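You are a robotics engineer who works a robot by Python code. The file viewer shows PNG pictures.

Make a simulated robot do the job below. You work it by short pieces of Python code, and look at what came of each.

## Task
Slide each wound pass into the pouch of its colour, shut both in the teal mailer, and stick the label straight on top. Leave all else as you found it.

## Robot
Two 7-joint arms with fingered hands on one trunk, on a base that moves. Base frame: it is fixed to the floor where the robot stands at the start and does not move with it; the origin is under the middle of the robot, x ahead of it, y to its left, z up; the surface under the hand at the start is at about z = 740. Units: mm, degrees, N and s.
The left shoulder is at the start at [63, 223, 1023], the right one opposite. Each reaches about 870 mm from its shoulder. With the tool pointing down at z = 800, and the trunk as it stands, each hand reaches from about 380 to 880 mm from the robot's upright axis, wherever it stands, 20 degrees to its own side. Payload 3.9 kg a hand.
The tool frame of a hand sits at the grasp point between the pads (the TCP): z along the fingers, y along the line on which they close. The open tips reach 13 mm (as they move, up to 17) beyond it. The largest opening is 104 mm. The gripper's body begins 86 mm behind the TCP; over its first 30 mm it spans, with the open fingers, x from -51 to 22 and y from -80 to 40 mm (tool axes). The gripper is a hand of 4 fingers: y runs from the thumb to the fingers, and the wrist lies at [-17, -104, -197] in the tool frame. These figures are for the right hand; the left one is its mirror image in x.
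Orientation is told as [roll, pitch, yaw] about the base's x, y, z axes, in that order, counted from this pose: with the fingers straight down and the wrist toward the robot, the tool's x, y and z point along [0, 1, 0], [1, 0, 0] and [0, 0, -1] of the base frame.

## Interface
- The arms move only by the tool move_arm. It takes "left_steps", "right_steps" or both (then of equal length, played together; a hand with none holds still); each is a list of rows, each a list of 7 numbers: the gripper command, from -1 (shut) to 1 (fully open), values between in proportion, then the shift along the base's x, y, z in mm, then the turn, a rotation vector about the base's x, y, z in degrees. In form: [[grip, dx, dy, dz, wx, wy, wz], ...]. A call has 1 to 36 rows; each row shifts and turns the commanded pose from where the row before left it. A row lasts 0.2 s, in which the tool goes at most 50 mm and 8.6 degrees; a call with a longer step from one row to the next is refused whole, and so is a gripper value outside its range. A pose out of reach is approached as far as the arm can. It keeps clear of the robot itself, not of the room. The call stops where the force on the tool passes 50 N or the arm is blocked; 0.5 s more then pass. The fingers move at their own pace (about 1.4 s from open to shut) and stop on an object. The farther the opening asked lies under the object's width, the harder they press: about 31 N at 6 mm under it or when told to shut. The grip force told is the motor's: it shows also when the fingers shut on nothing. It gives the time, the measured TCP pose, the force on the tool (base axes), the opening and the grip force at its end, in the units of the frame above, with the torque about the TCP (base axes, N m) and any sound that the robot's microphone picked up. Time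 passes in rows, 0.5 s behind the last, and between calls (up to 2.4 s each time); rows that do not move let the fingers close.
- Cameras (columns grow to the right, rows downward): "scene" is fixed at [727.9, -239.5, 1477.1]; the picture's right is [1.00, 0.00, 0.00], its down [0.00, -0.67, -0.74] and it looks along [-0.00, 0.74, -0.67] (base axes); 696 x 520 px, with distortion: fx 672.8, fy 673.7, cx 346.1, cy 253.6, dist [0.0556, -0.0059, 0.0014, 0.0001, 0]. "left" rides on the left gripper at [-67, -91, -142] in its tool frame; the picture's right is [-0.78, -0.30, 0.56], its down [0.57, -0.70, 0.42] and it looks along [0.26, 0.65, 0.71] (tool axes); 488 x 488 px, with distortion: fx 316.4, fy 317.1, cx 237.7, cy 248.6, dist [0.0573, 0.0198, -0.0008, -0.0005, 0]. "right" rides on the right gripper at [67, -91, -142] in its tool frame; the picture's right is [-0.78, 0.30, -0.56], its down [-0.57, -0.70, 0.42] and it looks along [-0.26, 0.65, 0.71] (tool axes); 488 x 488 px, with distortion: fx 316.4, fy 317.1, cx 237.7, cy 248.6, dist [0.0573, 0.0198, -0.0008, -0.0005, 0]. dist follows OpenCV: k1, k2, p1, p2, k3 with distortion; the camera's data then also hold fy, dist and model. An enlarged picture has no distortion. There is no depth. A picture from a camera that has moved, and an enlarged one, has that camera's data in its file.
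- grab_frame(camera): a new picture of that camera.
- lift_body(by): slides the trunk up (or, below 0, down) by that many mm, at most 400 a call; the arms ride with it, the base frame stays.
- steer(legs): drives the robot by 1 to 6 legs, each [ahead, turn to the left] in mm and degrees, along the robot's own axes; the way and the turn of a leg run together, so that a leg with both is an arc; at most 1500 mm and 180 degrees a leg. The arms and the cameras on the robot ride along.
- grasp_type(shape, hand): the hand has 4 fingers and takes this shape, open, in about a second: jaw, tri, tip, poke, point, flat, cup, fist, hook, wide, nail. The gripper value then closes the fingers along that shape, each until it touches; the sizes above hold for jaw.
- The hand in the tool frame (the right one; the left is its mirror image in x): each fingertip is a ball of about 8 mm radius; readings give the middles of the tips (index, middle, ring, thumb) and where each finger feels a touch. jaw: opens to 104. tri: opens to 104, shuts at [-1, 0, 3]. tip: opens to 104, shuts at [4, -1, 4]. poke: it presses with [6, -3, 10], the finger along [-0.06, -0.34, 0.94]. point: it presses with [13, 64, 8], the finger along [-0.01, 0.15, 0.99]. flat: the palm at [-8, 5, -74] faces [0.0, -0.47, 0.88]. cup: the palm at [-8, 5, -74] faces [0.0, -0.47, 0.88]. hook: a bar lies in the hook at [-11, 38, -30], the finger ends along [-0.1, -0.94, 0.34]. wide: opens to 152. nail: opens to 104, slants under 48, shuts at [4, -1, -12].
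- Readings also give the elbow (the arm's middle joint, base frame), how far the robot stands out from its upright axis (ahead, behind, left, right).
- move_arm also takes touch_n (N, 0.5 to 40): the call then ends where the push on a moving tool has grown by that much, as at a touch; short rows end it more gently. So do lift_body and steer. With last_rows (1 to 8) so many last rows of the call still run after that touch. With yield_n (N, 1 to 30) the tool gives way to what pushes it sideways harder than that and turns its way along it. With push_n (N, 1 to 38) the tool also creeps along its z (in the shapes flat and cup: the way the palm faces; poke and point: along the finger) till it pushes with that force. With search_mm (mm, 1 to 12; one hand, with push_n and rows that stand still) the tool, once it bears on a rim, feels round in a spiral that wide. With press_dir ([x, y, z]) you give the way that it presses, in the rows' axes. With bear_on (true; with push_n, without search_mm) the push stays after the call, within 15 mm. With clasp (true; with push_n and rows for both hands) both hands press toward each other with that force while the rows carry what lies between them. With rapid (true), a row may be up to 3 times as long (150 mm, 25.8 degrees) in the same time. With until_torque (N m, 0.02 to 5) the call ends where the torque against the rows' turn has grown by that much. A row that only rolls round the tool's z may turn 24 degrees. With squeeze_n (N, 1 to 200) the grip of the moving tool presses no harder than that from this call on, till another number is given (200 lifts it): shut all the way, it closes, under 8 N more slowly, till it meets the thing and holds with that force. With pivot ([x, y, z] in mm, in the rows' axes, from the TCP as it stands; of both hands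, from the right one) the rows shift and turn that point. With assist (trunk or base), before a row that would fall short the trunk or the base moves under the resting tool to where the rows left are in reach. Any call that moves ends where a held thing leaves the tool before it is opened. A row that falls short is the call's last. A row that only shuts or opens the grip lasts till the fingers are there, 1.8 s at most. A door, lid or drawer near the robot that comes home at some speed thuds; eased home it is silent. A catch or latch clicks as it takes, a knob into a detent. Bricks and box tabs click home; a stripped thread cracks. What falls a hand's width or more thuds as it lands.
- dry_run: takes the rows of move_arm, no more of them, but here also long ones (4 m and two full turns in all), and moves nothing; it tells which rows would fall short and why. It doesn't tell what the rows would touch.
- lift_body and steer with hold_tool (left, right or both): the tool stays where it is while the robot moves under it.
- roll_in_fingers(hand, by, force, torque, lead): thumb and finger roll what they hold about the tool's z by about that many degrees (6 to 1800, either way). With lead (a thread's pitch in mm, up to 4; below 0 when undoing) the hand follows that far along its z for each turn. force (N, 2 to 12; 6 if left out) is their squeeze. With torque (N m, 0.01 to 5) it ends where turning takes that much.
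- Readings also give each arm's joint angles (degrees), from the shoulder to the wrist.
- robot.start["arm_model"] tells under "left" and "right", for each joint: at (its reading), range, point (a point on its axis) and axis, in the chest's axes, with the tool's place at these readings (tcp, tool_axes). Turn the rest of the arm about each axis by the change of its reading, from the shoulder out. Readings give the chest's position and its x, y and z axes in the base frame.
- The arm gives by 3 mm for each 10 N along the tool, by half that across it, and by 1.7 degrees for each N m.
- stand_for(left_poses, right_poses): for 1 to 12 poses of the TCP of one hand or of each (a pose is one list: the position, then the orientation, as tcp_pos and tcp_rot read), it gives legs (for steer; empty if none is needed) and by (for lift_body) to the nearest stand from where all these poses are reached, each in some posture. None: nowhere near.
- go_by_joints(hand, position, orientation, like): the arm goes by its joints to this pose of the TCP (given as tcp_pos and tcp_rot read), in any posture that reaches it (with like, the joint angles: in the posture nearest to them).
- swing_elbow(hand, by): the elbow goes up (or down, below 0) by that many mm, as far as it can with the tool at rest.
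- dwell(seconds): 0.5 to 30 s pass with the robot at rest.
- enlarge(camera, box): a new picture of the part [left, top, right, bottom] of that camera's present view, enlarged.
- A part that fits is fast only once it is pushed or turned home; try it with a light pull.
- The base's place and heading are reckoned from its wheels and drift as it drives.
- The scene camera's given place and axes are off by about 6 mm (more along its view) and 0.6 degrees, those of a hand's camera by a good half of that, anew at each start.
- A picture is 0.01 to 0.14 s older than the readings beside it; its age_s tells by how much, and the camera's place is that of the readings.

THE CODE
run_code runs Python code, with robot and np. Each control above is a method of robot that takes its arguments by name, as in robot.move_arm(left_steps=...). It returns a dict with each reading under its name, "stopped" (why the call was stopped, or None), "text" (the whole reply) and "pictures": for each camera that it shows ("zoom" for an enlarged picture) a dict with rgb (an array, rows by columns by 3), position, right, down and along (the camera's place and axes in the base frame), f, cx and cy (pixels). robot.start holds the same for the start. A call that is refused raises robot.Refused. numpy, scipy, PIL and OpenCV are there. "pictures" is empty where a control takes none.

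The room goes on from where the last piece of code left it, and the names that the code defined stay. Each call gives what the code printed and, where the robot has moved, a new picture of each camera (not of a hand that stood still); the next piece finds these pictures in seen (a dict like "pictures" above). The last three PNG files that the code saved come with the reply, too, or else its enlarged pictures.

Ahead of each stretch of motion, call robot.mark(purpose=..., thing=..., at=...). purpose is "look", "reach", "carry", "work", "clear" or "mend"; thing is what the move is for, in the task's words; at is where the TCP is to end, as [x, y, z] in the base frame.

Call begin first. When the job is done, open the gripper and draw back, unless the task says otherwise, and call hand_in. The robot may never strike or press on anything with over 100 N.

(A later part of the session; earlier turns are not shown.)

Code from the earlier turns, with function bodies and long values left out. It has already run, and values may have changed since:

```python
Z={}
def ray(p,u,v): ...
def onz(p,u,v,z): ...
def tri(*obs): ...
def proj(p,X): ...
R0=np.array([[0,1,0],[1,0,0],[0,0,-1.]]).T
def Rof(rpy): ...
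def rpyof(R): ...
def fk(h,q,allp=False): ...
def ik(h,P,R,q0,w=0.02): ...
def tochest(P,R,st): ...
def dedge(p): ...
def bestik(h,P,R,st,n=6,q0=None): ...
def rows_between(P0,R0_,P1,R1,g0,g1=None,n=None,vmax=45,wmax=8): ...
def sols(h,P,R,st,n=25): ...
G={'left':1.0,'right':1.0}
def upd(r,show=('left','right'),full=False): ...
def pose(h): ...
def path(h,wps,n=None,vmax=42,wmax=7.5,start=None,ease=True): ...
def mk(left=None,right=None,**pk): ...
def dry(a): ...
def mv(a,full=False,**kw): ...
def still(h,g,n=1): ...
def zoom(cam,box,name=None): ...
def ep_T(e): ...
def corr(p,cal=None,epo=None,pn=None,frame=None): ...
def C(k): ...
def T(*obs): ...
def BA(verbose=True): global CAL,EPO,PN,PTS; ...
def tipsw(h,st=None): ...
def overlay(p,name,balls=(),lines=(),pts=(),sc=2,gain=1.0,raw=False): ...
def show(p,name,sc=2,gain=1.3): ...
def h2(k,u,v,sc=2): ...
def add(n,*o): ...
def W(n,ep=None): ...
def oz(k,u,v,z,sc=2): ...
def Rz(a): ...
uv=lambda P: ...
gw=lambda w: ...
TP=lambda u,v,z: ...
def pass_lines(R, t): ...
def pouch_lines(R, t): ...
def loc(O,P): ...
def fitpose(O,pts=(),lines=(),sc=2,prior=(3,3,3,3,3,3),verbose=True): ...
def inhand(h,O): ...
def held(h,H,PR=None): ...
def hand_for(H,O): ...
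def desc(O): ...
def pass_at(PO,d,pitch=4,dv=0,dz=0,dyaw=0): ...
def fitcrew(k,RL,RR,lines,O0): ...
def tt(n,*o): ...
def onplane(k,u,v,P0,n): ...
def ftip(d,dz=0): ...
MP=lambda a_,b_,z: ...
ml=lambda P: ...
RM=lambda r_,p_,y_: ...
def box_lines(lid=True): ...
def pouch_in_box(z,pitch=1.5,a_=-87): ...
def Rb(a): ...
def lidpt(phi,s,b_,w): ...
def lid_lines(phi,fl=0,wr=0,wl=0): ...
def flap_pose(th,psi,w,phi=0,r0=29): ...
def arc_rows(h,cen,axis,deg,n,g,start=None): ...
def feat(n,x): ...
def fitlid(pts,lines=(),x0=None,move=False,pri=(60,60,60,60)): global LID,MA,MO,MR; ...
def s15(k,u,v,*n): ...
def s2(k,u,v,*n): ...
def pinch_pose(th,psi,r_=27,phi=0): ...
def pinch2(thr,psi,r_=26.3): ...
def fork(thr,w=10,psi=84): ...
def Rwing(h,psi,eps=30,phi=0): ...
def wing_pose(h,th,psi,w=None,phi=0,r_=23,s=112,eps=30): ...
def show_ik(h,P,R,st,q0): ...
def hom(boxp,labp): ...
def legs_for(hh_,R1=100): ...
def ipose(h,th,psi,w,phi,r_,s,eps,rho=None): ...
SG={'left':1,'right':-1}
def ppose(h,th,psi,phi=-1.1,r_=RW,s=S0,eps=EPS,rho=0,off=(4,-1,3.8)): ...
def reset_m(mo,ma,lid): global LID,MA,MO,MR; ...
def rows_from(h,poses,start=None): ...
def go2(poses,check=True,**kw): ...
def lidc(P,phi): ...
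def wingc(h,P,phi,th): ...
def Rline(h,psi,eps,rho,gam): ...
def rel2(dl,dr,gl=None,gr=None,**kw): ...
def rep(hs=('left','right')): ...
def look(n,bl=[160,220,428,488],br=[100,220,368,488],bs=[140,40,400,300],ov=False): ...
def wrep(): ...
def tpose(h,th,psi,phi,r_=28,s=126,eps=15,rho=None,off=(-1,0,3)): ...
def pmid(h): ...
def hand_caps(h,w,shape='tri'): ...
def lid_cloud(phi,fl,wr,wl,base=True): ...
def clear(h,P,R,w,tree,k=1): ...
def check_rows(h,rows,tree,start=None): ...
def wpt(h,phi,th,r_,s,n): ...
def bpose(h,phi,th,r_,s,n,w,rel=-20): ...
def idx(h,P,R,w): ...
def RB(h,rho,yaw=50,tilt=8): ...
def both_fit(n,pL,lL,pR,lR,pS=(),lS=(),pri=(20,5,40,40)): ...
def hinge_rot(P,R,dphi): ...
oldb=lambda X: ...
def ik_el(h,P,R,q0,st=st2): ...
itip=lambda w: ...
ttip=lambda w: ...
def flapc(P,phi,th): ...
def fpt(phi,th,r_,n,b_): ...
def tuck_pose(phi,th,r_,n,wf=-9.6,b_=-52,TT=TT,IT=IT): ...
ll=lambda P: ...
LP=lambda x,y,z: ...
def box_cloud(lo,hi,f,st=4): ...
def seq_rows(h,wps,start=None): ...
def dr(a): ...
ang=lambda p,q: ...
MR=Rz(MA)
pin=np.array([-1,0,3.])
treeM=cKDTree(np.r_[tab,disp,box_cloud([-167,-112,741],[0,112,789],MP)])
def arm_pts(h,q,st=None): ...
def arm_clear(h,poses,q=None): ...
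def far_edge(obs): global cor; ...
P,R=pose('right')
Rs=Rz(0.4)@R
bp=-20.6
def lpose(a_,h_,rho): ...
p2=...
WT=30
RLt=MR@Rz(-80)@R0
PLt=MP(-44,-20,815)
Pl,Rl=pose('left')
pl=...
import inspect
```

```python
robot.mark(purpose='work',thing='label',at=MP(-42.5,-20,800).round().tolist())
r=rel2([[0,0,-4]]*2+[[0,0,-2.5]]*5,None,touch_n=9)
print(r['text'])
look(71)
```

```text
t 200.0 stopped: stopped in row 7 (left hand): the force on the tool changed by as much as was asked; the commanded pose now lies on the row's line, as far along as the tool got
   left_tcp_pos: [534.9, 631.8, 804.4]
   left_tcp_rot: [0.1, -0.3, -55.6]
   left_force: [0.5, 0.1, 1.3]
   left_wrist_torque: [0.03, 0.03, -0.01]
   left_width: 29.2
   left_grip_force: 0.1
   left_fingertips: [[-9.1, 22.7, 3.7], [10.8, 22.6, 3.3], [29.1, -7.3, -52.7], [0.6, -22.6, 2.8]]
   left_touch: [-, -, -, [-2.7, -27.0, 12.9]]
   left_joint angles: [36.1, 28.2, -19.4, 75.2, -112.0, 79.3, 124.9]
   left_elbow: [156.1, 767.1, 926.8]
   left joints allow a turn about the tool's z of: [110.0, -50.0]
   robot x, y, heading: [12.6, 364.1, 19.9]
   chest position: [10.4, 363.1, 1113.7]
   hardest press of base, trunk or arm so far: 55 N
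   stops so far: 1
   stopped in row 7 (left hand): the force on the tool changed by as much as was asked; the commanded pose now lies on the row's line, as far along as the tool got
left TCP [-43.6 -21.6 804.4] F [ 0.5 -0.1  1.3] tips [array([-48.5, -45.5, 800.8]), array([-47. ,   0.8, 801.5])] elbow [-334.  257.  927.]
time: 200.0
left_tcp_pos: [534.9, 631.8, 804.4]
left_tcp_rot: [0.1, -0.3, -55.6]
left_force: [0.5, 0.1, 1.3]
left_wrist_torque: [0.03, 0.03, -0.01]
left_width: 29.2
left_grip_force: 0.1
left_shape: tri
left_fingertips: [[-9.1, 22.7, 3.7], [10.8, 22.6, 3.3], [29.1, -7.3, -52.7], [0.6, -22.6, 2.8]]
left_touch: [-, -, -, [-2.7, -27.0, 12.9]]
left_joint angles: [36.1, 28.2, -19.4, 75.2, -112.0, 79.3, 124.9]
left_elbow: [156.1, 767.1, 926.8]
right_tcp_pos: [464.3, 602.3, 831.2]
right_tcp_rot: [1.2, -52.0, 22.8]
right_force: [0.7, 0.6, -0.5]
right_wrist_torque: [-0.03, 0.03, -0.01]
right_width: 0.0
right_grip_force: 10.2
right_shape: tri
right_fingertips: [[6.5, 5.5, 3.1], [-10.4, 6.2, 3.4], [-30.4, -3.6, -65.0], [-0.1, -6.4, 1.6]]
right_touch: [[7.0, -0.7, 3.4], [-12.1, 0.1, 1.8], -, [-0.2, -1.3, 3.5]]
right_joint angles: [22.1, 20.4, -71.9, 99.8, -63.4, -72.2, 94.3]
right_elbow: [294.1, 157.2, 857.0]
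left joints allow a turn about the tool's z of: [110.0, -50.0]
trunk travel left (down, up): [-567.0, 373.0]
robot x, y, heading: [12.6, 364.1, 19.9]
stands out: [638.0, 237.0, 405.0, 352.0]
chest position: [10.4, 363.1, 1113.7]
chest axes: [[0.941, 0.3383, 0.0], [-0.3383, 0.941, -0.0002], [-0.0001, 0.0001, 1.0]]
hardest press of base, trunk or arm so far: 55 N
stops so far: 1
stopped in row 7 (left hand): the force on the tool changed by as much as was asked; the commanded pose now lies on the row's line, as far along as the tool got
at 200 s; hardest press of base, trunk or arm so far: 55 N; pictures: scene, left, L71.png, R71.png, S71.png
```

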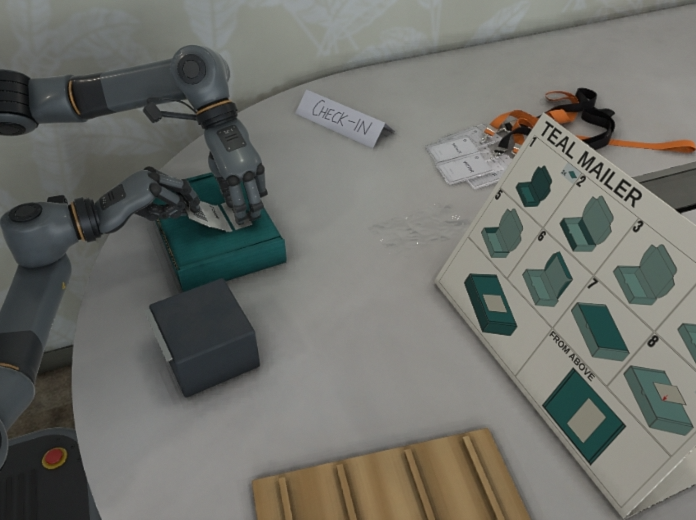

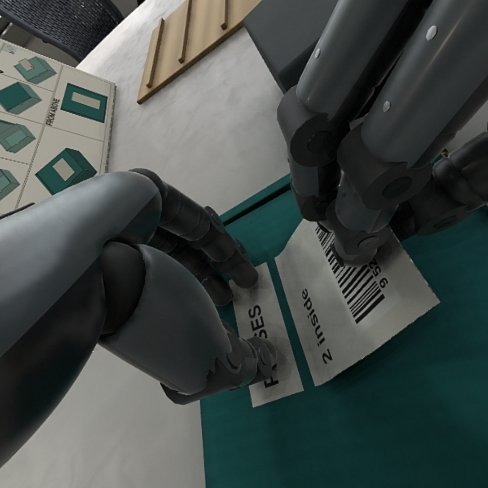

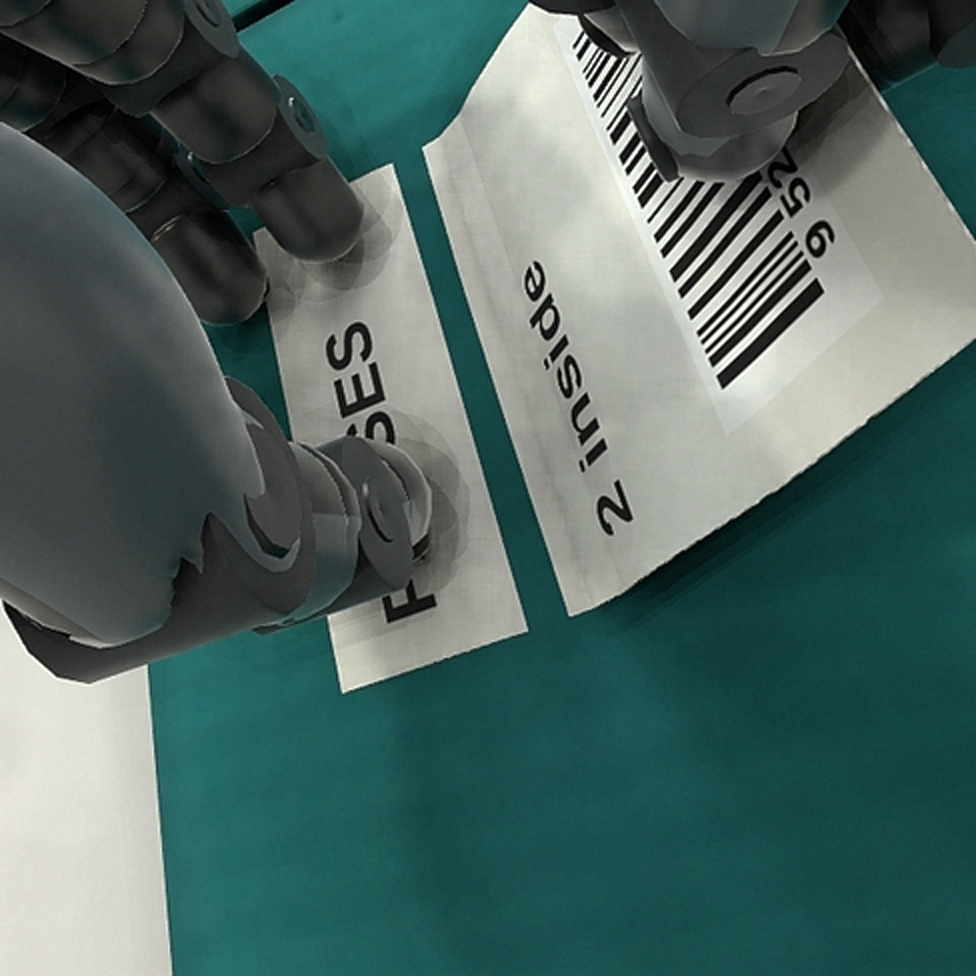

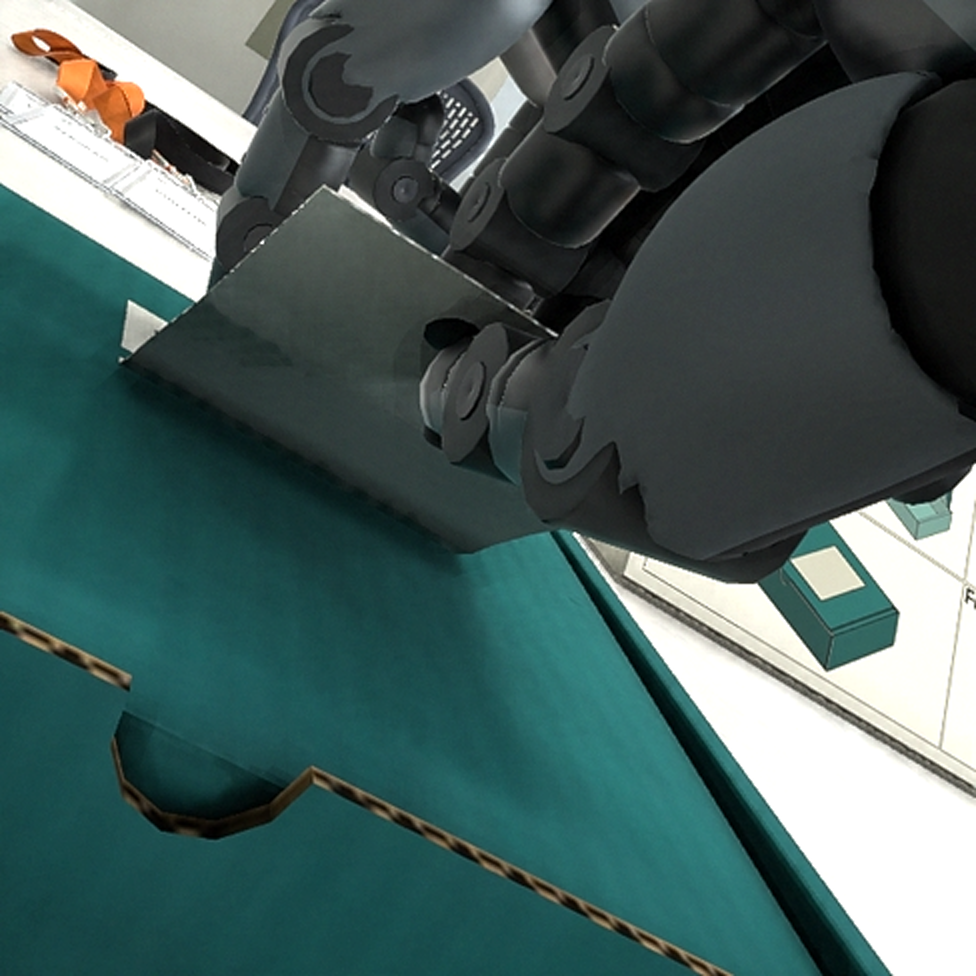

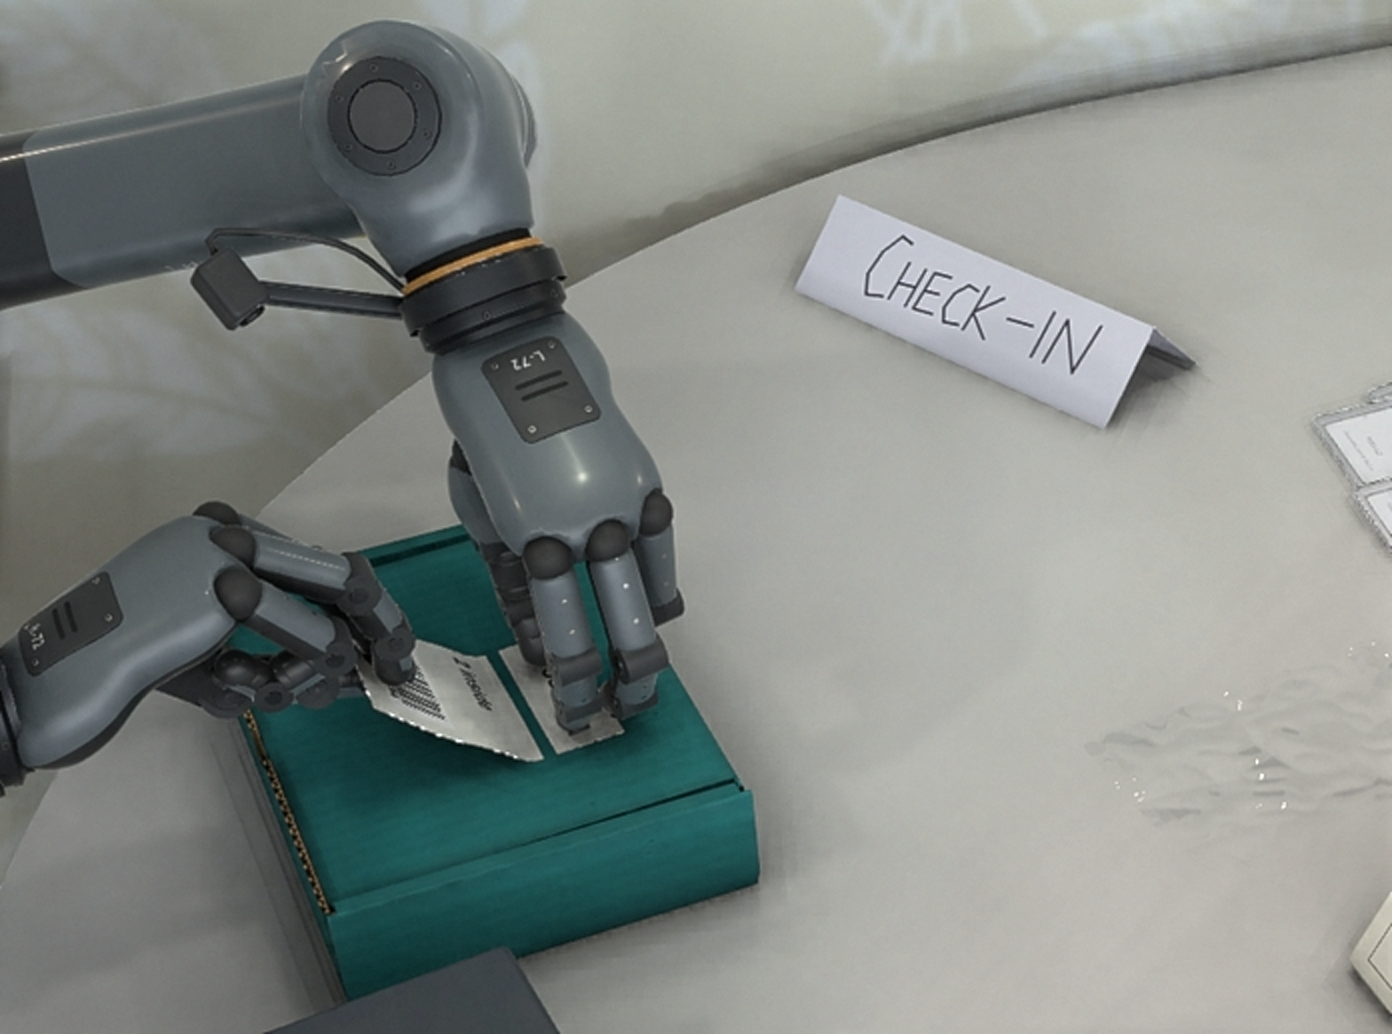

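```python
P0,Rr0=pose('right')
def Rr(rho): return MR@Rb(-rho)@R0
print(np.round(Rr0,2),np.round(Rr(52),2))
print(SG, G, gw(14))
```

```text
[[-0.4  0.6  0.7]
 [ 0.9  0.2  0.3]
 [ 0.   0.8 -0.6]] [[-0.4  0.6  0.7]
 [ 0.9  0.2  0.3]
 [ 0.   0.8 -0.6]]
{'left': 1, 'right': -1} {'left': -0.42307692307692313, 'right': -1.0} -0.7307692307692308
at 200 s; hardest press of base, trunk or arm so far: 55 N; pictures: none, as the robot has not moved
```

```python
g14=gw(14)
wp=[(MP(-124,-20,833),Rr(50),g14),(MP(-150,-21,833),Rr(42),g14),(MP(-183,-23,818),Rr(34),g14),(MP(-194,-24,795),Rr(30),g14),(MP(-192,-24,779),Rr(30),g14)]
for P_,R_,g_ in wp: print(ml(P_).round(),clear('right',P_,R_,14,treeM,3))
a=mk(right=wp,vmax=16,wmax=4)
print(len(a['right_steps']))
check_rows('right',a['right_steps'],treeM)
arm_clear('right',wp)
print(dry(a))
for aa in (-190,-186,-182,-178): print(aa,clear('right',MP(aa,-24,779),Rr(30),14,treeM,4))
# hand-hand distance at end of wipe
def hh(Pl,Rl,wl,Pr,Rr_,wr):
    S,N=hand_caps('left',wl);X=S[:,:3]@Rl.T+Pl
    S2,N2=hand_caps('right',wr);Y=S2[:,:3]@Rr_.T+Pr
    D=np.linalg.norm(X[:,None]-Y[None],axis=2)-S[:,3][:,None]-S2[:,3][None]
    i,j=np.unravel_index(D.argmin(),D.shape);return N[i],N2[j],round(D[i,j],1)
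Rl=pose('left')[1]
for aa in (-120,-128,-135): print(aa,hh(MP(aa,-21,802),Rl,30,MP(-184,-24,779),Rr(30),14))
```

```text
[-124.  -20.  833.] [('thumb0.0', np.float64(20.6)), ('thumb0.1', np.float64(21.2)), ('thumb0.2', np.float64(21.8))]
[-150.  -21.  833.] [('thumb0.0', np.float64(21.9)), ('thumb0.1', np.float64(23.3)), ('thumb0.2', np.float64(24.9))]
[-183.  -23.  818.] [('thumb0.0', np.float64(23.4)), ('middle0.0', np.float64(24.6)), ('index0.0', np.float64(24.7))]
[-194.  -24.  795.] [('middle0.0', np.float64(6.2)), ('index0.0', np.float64(6.4)), ('middle0.1', np.float64(9.3))]
[-192.  -24.  779.] [('middle0.1', np.float64(-0.1)), ('index0.1', np.float64(0.1)), ('middle0.2', np.float64(0.2))]
10
right [('thumb0.0', np.float64(22.0)), ('thumb0.0', np.float64(20.9)), ('thumb0.0', np.float64(21.5)), ('thumb0.0', np.float64(21.7)), ('thumb0.0', np.float64(20.1)), ('thumb0.0', np.float64(22.6)), ('middle0.0', np.float64(17.0)), ('middle0.0', np.float64(6.8)), ('middle0.0', np.float64(2.0)), ('middle0.1', np.float64(-0.1))]
forearm end over the table, elbow z, ik err [(36, 858, np.float64(0.0)), (67, 852, np.float64(0.0)), (83, 845, np.float64(0.0)), (75, 843, np.float64(0.0)), (59, 843, np.float64(0.0))]
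DRY [10] every row is in reach
right fingertips at the last pose, as now bent (base frame): [[403.0, 578.0, 780.0], [411.0, 562.0, 779.0], [380.0, 528.0, 833.0], [396.0, 567.0, 774.0]]
True
-190 [('middle0.1', np.float64(-2.0)), ('index0.1', np.float64(-1.9)), ('middle0.2', np.float64(-1.6)), ('index0.2', np.float64(-1.5))]
-186 [('middle0.1', np.float64(-5.8)), ('index0.1', np.float64(-5.7)), ('middle0.0', np.float64(-5.0)), ('index0.0', np.float64(-4.9))]
-182 [('index0.1', np.float64(-8.4)), ('middle0.1', np.float64(-8.4)), ('index0.0', np.float64(-7.5)), ('middle0.0', np.float64(-7.4))]
-178 [('index0.1', np.float64(-8.4)), ('middle0.1', np.float64(-8.4)), ('middle0.2', np.float64(-6.0)), ('index0.2', np.float64(-5.9))]
-120 ('index0.1', 'middle1.0', np.float64(27.2))
-128 ('index0.1', 'middle1.0', np.float64(19.5))
-135 ('index0.1', 'middle1.0', np.float64(13.0))
at 200 s; hardest press of base, trunk or arm so far: 55 N; pictures: scene
```

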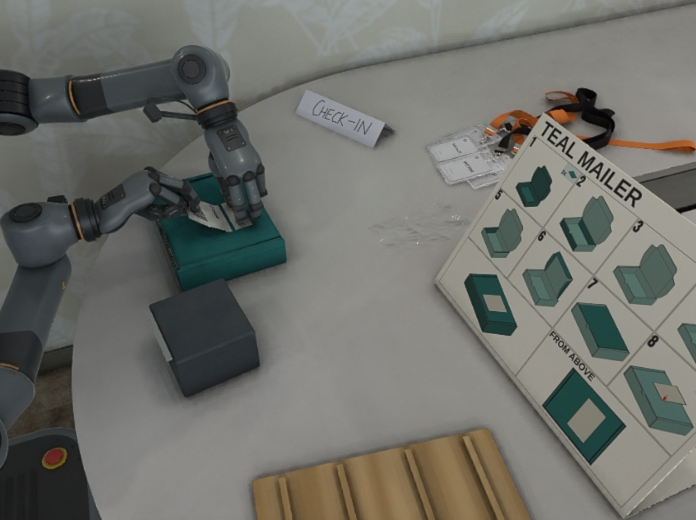

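```python
robot.mark(purpose='work',thing='label',at=MP(-43.6,-21.6,801).round().tolist())
r=rel2([[0,0,0]]*3,None,push_n=7,bear_on=True)
robot.mark(purpose='clear',thing='label',at=MP(-152,-21,830).round().tolist())
rows=[[g14,0,0,0,0,0,0]]
G['right']=g14
rows+=path('right',[(MP(-134,-20.5,830),Rr(47),g14),(MP(-153,-21,829),Rr(42),g14)],vmax=12,wmax=4)
check_rows('right',rows,treeM)
r=mv({'right_steps':rows});rep()
look(72)
```

```text
t 201.1 stopped: None
   left_tcp_pos: [535.0, 632.0, 804.0]
   left_tcp_rot: [0.2, -0.4, -55.7]
   left_force: [0.8, -0.4, 7.7]
   left_mean force: [0.41, 0.42, 5.28]
   left_still pressing with: 7
   left_wrist_torque: [0.08, 0.05, -0.01]
   left_width: 30.5
   left_grip_force: 0.1
   left_fingertips: [[-9.1, 22.7, 3.7], [10.8, 22.6, 3.3], [29.1, -7.3, -52.7], [0.2, -23.7, 3.1]]
   left_touch: [[-10.7, 23.8, 13.1], [8.1, 21.7, 12.6], -, [-4.1, -27.8, 13.0]]
   left_joint angles: [36.1, 28.2, -19.4, 75.0, -111.9, 79.2, 124.7]
   left_elbow: [156.1, 767.1, 926.8]
   left joints allow a turn about the tool's z of: [110.0, -50.0]
   robot x, y, heading: [12.6, 364.1, 19.9]
   chest position: [10.6, 362.9, 1113.4]
   hardest press of base, trunk or arm so far: 55 N
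   stops so far: 1
left TCP [-43.4 -21.4 804. ] F [ 0.6 -0.7  7.7] tips [array([-48.3, -45.4, 800.4]), array([-47.4,   1.9, 800.7])] elbow [-334.  257.  927.]
right [('thumb0.0', np.float64(18.5)), ('thumb0.0', np.float64(18.3)), ('thumb0.0', np.float64(18.1)), ('thumb0.0', np.float64(18.0)), ('thumb0.0', np.float64(17.9)), ('thumb0.0', np.float64(17.9))]
t 203.7 stopped: None
   right_tcp_pos: [433.5, 586.8, 829.6]
   right_tcp_rot: [0.0, -42.0, 24.3]
   right_force: [0.0, -0.9, 0.5]
   right_wrist_torque: [0.02, -0.02, 0.02]
   right_width: 15.9
   right_grip_force: 0.0
   right_fingertips: [[7.0, 14.1, 3.0], [-11.1, 15.0, 4.3], [-30.3, -6.8, -54.2], [0.5, -16.1, 3.1]]
   right_joint angles: [17.9, 20.2, -71.4, 108.8, -54.6, -74.9, 82.7]
   right_elbow: [273.6, 147.5, 852.2]
   right joints allow a turn about the tool's z of: [50.0, -230.0]
   robot x, y, heading: [12.5, 364.1, 19.9]
   chest position: [10.4, 362.8, 1113.4]
   hardest press of base, trunk or arm so far: 55 N
   stops so far: 1
left TCP [-44.8 -22.5 801.9] F [ 0.2 -1.   6.1] tips [array([-49.8, -45.4, 798.7]), array([-48.1,   1.2, 800. ])] elbow [-334.  257.  927.]
right TCP [-154.5  -21.2  829.6] F [-0.4 -0.8  0.5] tips [array([-142.1,  -14.2,  836.8]), array([-164.4,  -20.8,  816.5])] elbow [-480. -357.  852.]
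at 204 s; hardest press of base, trunk or arm so far: 55 N; pictures: scene, right, L72.png, R72.png, S72.png
```

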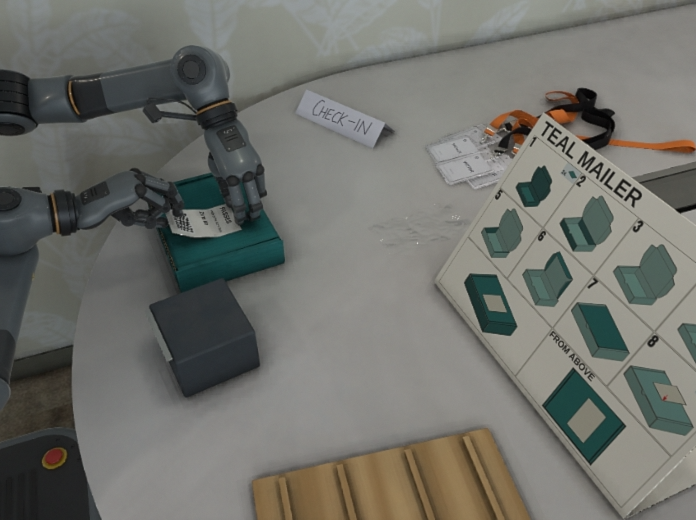

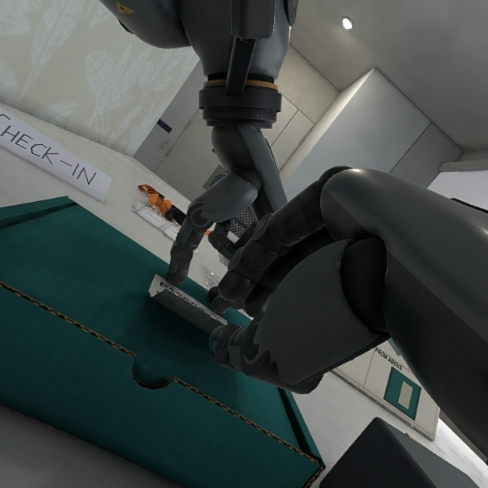

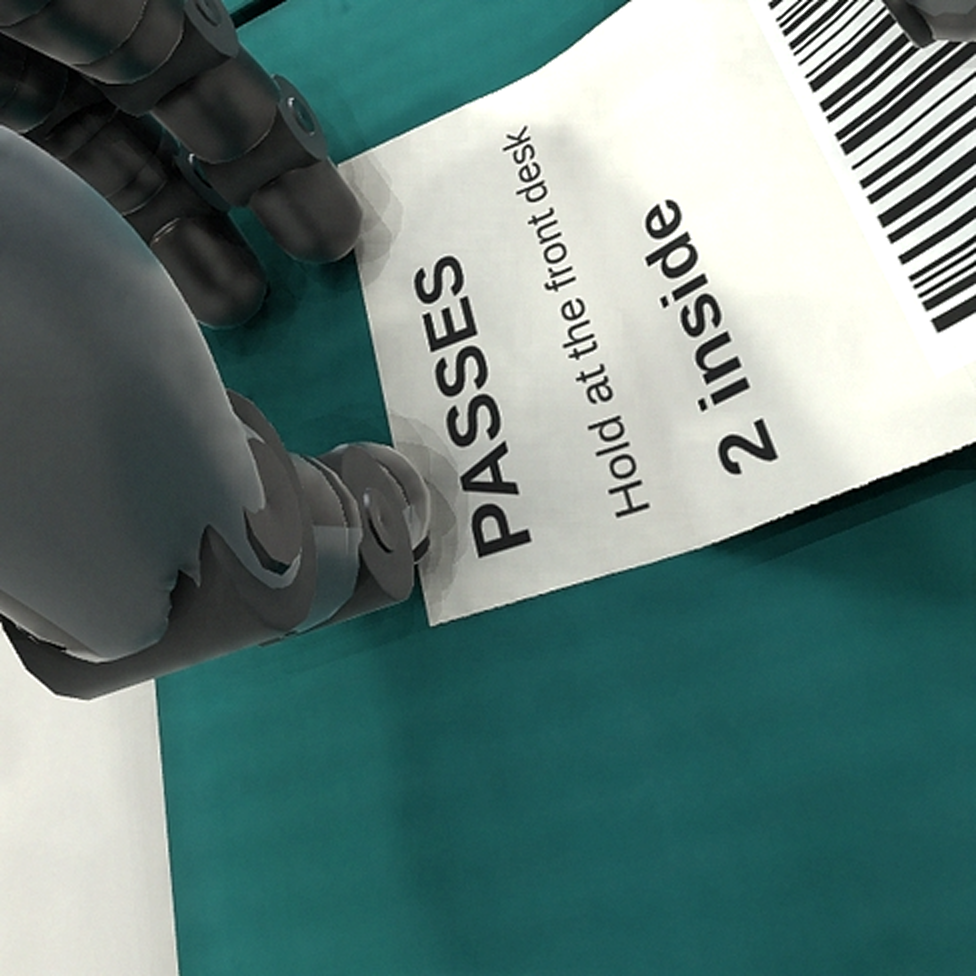

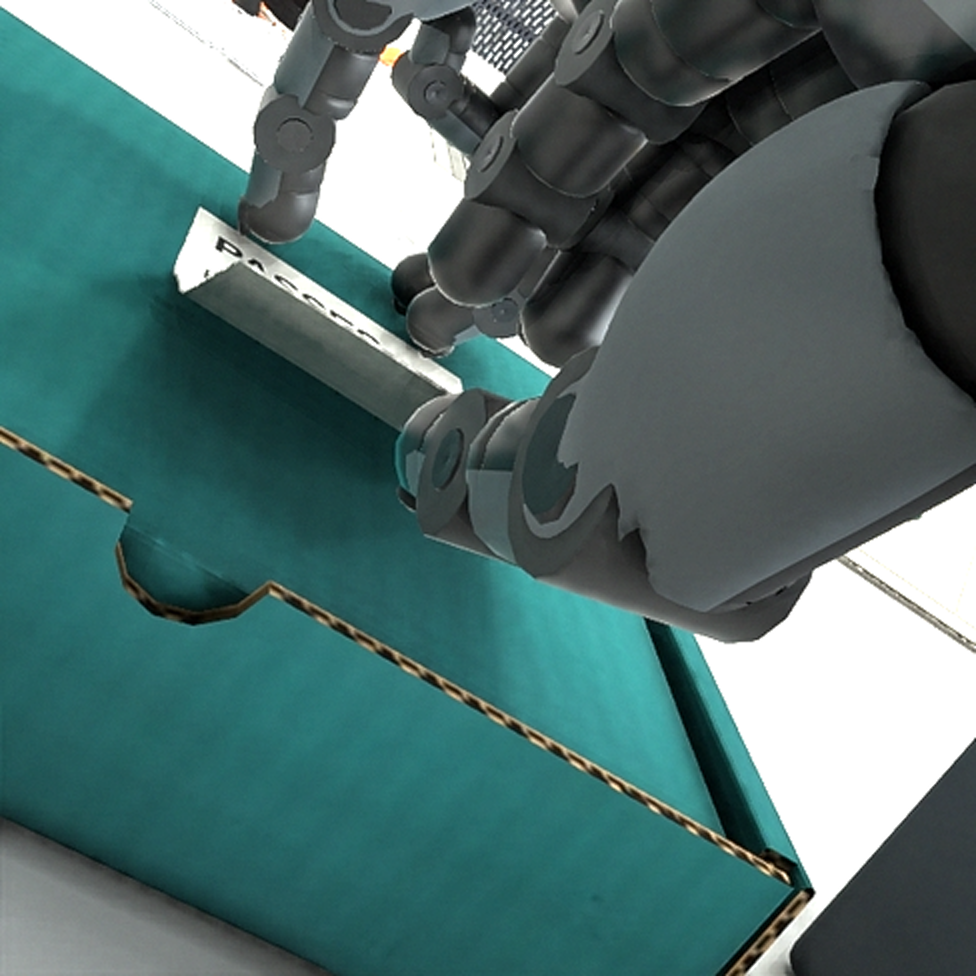

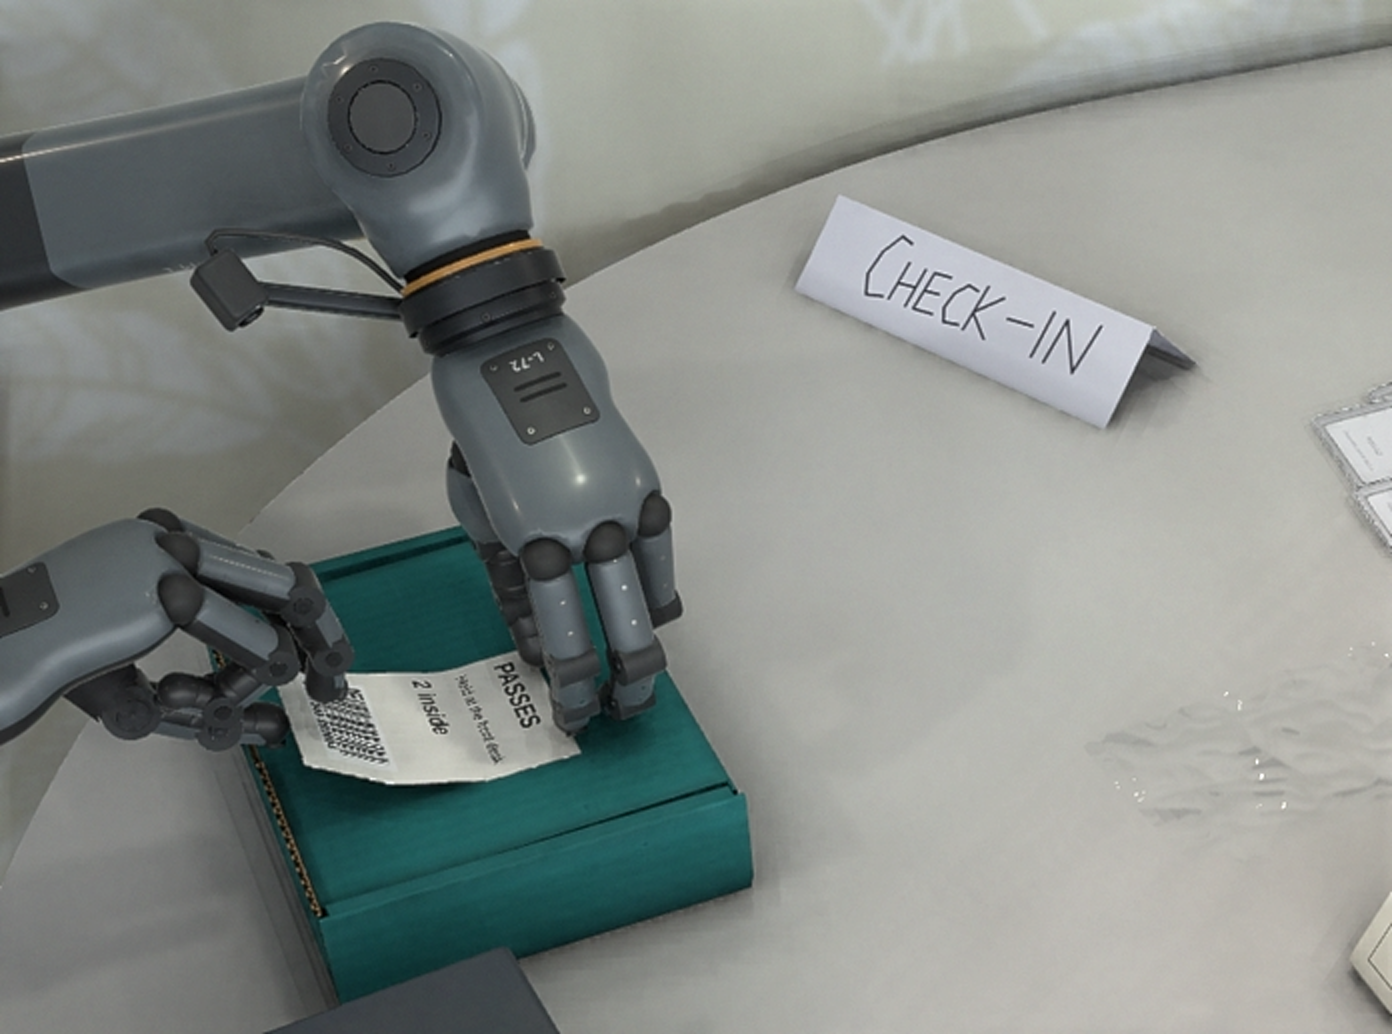

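```python
Z['S73']=zoom('scene',[140,160,300,300]);show(Z['S73'],'S73.png',2,1.5)
Z['Sh']=zoom('scene',[440,250,696,500]);show(Z['Sh'],'Sh.png',2,1.3)
Z['L73']=zoom('left',[188,170,488,470]);show(Z['L73'],'L73.png',2,1.3)
```

```text
at 204 s; hardest press of base, trunk or arm so far: 55 N; pictures: S73.png, Sh.png, L73.png
```

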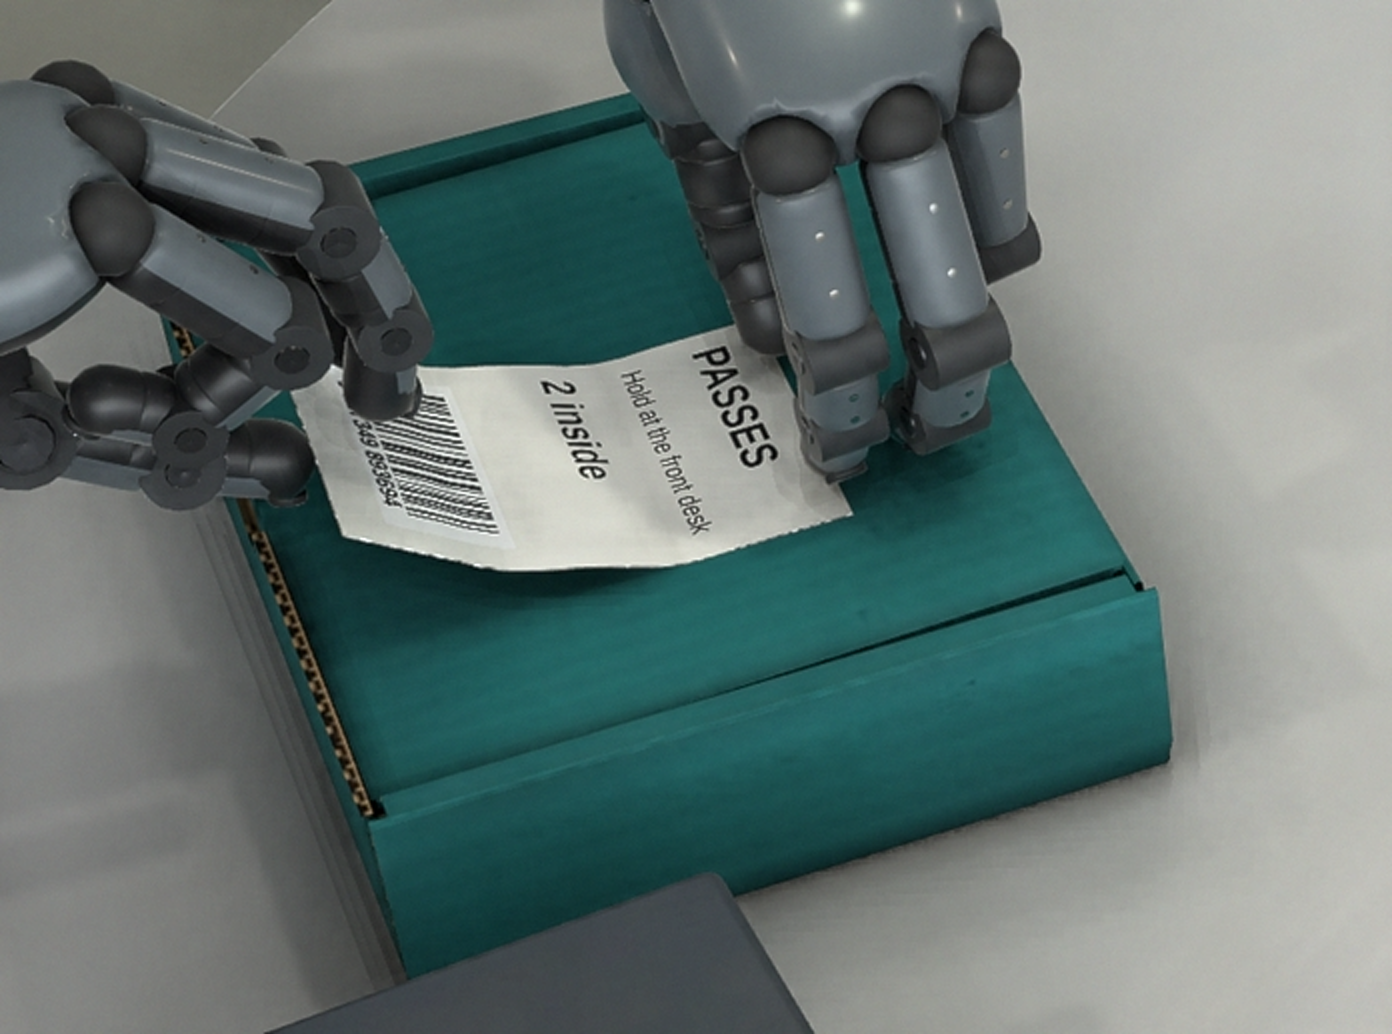

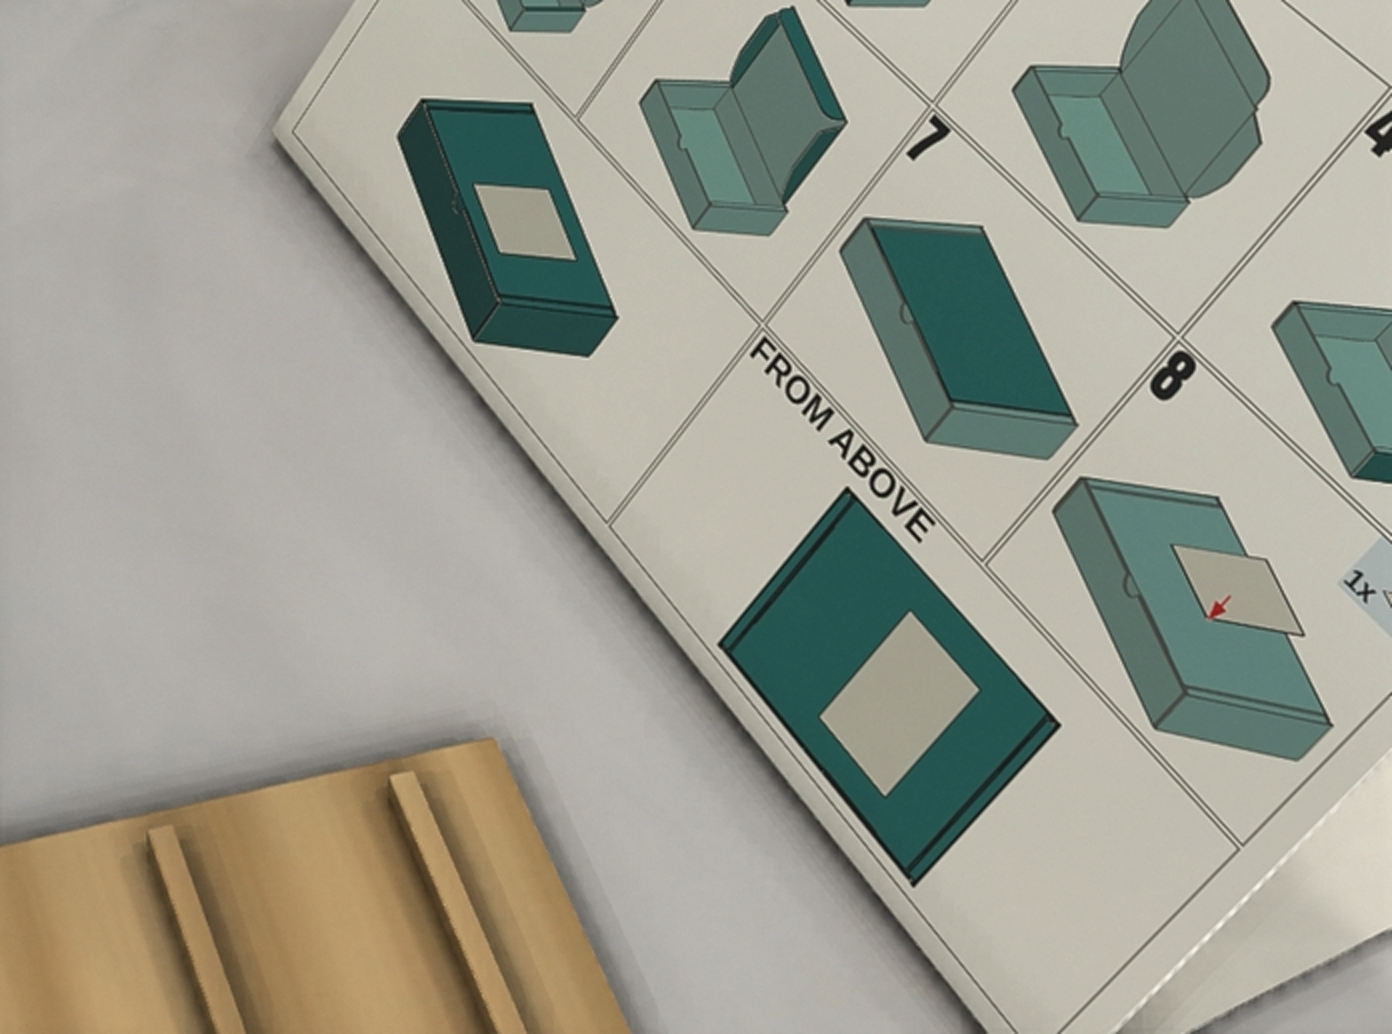

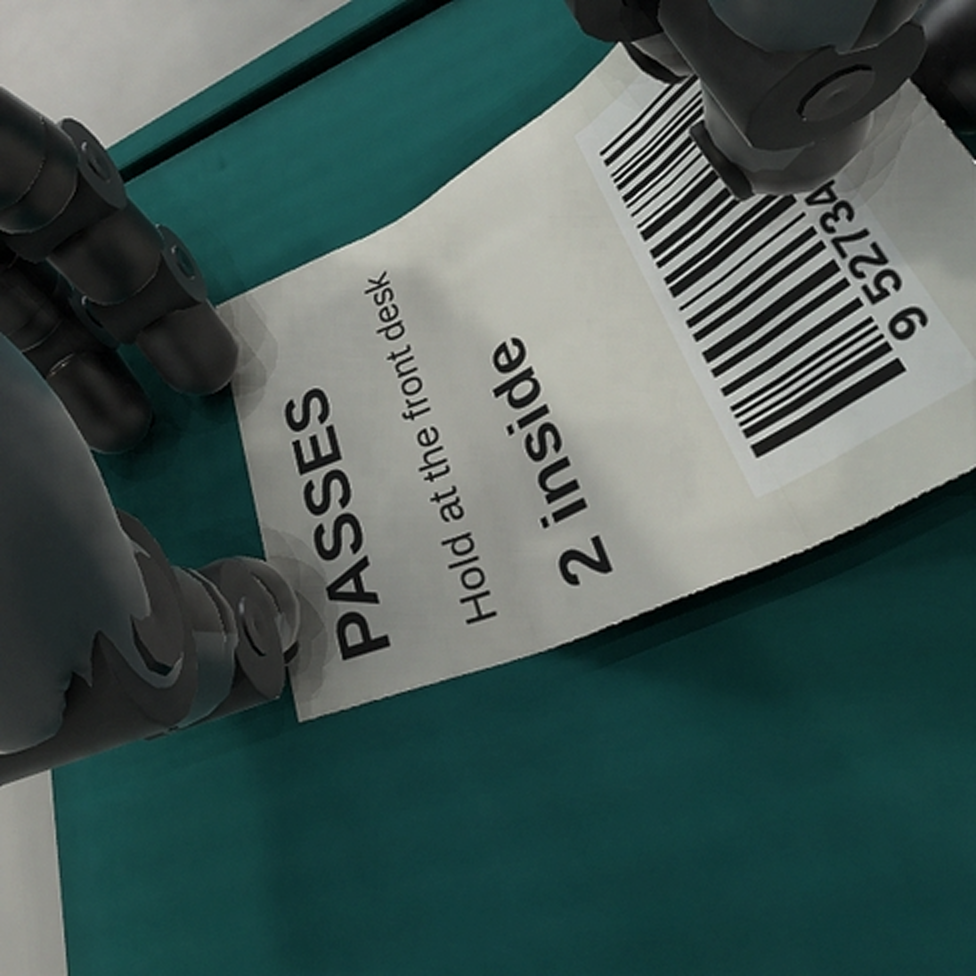

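```python
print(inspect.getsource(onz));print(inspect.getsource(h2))
def ray(k,u,v,sc=2):
    p=C(k);_,u,v=h2(k,u,v,sc)
    A=onz(p,u,v,700.);B=onz(p,u,v,900.)
    return ml(A),ml(B)
def onb(k,u,v,b):
    A,B=ray(k,u,v);t=(b-A[1])/(B[1]-A[1]);return (A+t*(B-A)).round(1)
print('far right',ml(oz('S73',852,514,790)).round(1),'far left',ml(oz('L73',300,721,790)).round(1))
for n,(u,v) in {'hinge1':(680,565),'hinge2':(498,570),'front':(343,535)}.items(): print(n,onb('S73',u,v,-60))
print('front left by R72',onb('R72',240,260,17),'far left by R72',ml(oz('R72',199,206,790)).round(1))
print('box corners now',ml(oz('S73',1157,588,790)).round(1),ml(oz('S73',370,820,790)).round(1),ml(oz('S73',1169,762,740.3)).round(1))
print('box corners before',ml(oz('S71',752,792,790)).round(1),ml(oz('S71',328,914,790)).round(1),ml(oz('S71',758,882,740.3)).round(1))
print('box corners S72',ml(oz('S72',745,795,790)).round(1),ml(oz('S72',321,918,790)).round(1),ml(oz('S72',752,885,740.3)).round(1))
Z['R73']=zoom('right',[130,250,280,400]);show(Z['R73'],'R73.png',2,1.7)
Z['S74']=zoom('scene',[150,190,210,250]);show(Z['S74'],'S74.png',1.5,1.7)
```

```text
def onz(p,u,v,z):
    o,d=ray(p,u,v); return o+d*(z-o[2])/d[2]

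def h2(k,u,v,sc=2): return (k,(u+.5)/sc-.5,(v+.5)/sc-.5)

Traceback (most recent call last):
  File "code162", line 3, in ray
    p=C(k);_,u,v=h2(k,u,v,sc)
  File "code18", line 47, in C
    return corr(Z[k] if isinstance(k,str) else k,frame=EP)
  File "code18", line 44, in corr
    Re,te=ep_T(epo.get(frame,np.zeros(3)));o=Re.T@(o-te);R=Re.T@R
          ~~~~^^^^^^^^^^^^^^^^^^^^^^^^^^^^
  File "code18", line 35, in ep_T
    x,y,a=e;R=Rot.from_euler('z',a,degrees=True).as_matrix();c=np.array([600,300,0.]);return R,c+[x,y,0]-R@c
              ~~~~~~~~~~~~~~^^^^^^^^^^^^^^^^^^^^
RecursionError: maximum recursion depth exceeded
at 204 s; hardest press of base, trunk or arm so far: 55 N; pictures: none, as the robot has not moved
```

```python
import linecache
src=None
for k,v in list(linecache.cache.items()):
    if k.startswith('code') and len(v)>2:
        L=v[2]
        for i,l in enumerate(L):
            if l.startswith('def ray(p'):
                j=i+1
                while j<len(L) and L[j].startswith(' '): j+=1
                src=''.join(L[i:j]);print(k);print(src)
exec(src)
def ray2(k,u,v,sc=2):
    p=C(k);_,u,v=h2(k,u,v,sc)
    A=onz(p,u,v,700.);B=onz(p,u,v,900.)
    return ml(A),ml(B)
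def onb(k,u,v,b):
    A,B=ray2(k,u,v);t=(b-A[1])/(B[1]-A[1]);return (A+t*(B-A)).round(1)
print('far right',ml(oz('S73',852,514,790)).round(1),'far left',ml(oz('L73',300,721,790)).round(1))
for n,(u,v) in {'hinge1':(680,565),'hinge2':(498,570),'front':(343,535)}.items(): print(n,onb('S73',u,v,-60))
print('front left by R72',onb('R72',240,260,17),'far left by R72',ml(oz('R72',199,206,790)).round(1))
print('box corners now',ml(oz('S73',1157,588,790)).round(1),ml(oz('S73',370,820,790)).round(1),ml(oz('S73',1169,762,740.3)).round(1))
print('box corners before',ml(oz('S71',752,792,790)).round(1),ml(oz('S71',328,914,790)).round(1),ml(oz('S71',758,882,740.3)).round(1))
print('box corners S72',ml(oz('S72',745,795,790)).round(1),ml(oz('S72',321,918,790)).round(1),ml(oz('S72',752,885,740.3)).round(1))
Z['R73']=zoom('right',[130,250,280,400]);show(Z['R73'],'R73.png',2,1.7)
Z['S74']=zoom('scene',[150,190,210,250]);show(Z['S74'],'S74.png',2,1.7)
```

```text
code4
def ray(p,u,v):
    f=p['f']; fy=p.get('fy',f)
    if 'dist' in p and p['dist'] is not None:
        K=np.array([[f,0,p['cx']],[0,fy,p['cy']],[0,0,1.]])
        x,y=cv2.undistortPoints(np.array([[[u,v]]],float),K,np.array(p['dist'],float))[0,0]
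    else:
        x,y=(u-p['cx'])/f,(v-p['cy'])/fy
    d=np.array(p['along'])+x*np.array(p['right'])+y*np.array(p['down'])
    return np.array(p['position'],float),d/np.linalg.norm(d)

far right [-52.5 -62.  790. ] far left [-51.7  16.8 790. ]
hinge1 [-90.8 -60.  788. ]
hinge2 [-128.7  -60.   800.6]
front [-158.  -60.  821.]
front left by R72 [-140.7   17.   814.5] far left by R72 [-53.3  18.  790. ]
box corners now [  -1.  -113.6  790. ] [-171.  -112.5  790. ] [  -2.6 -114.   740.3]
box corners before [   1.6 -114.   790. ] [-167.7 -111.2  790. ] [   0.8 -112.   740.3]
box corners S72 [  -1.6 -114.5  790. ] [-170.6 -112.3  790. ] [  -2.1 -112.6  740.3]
at 204 s; hardest press of base, trunk or arm so far: 55 N; pictures: R73.png, S74.png
```

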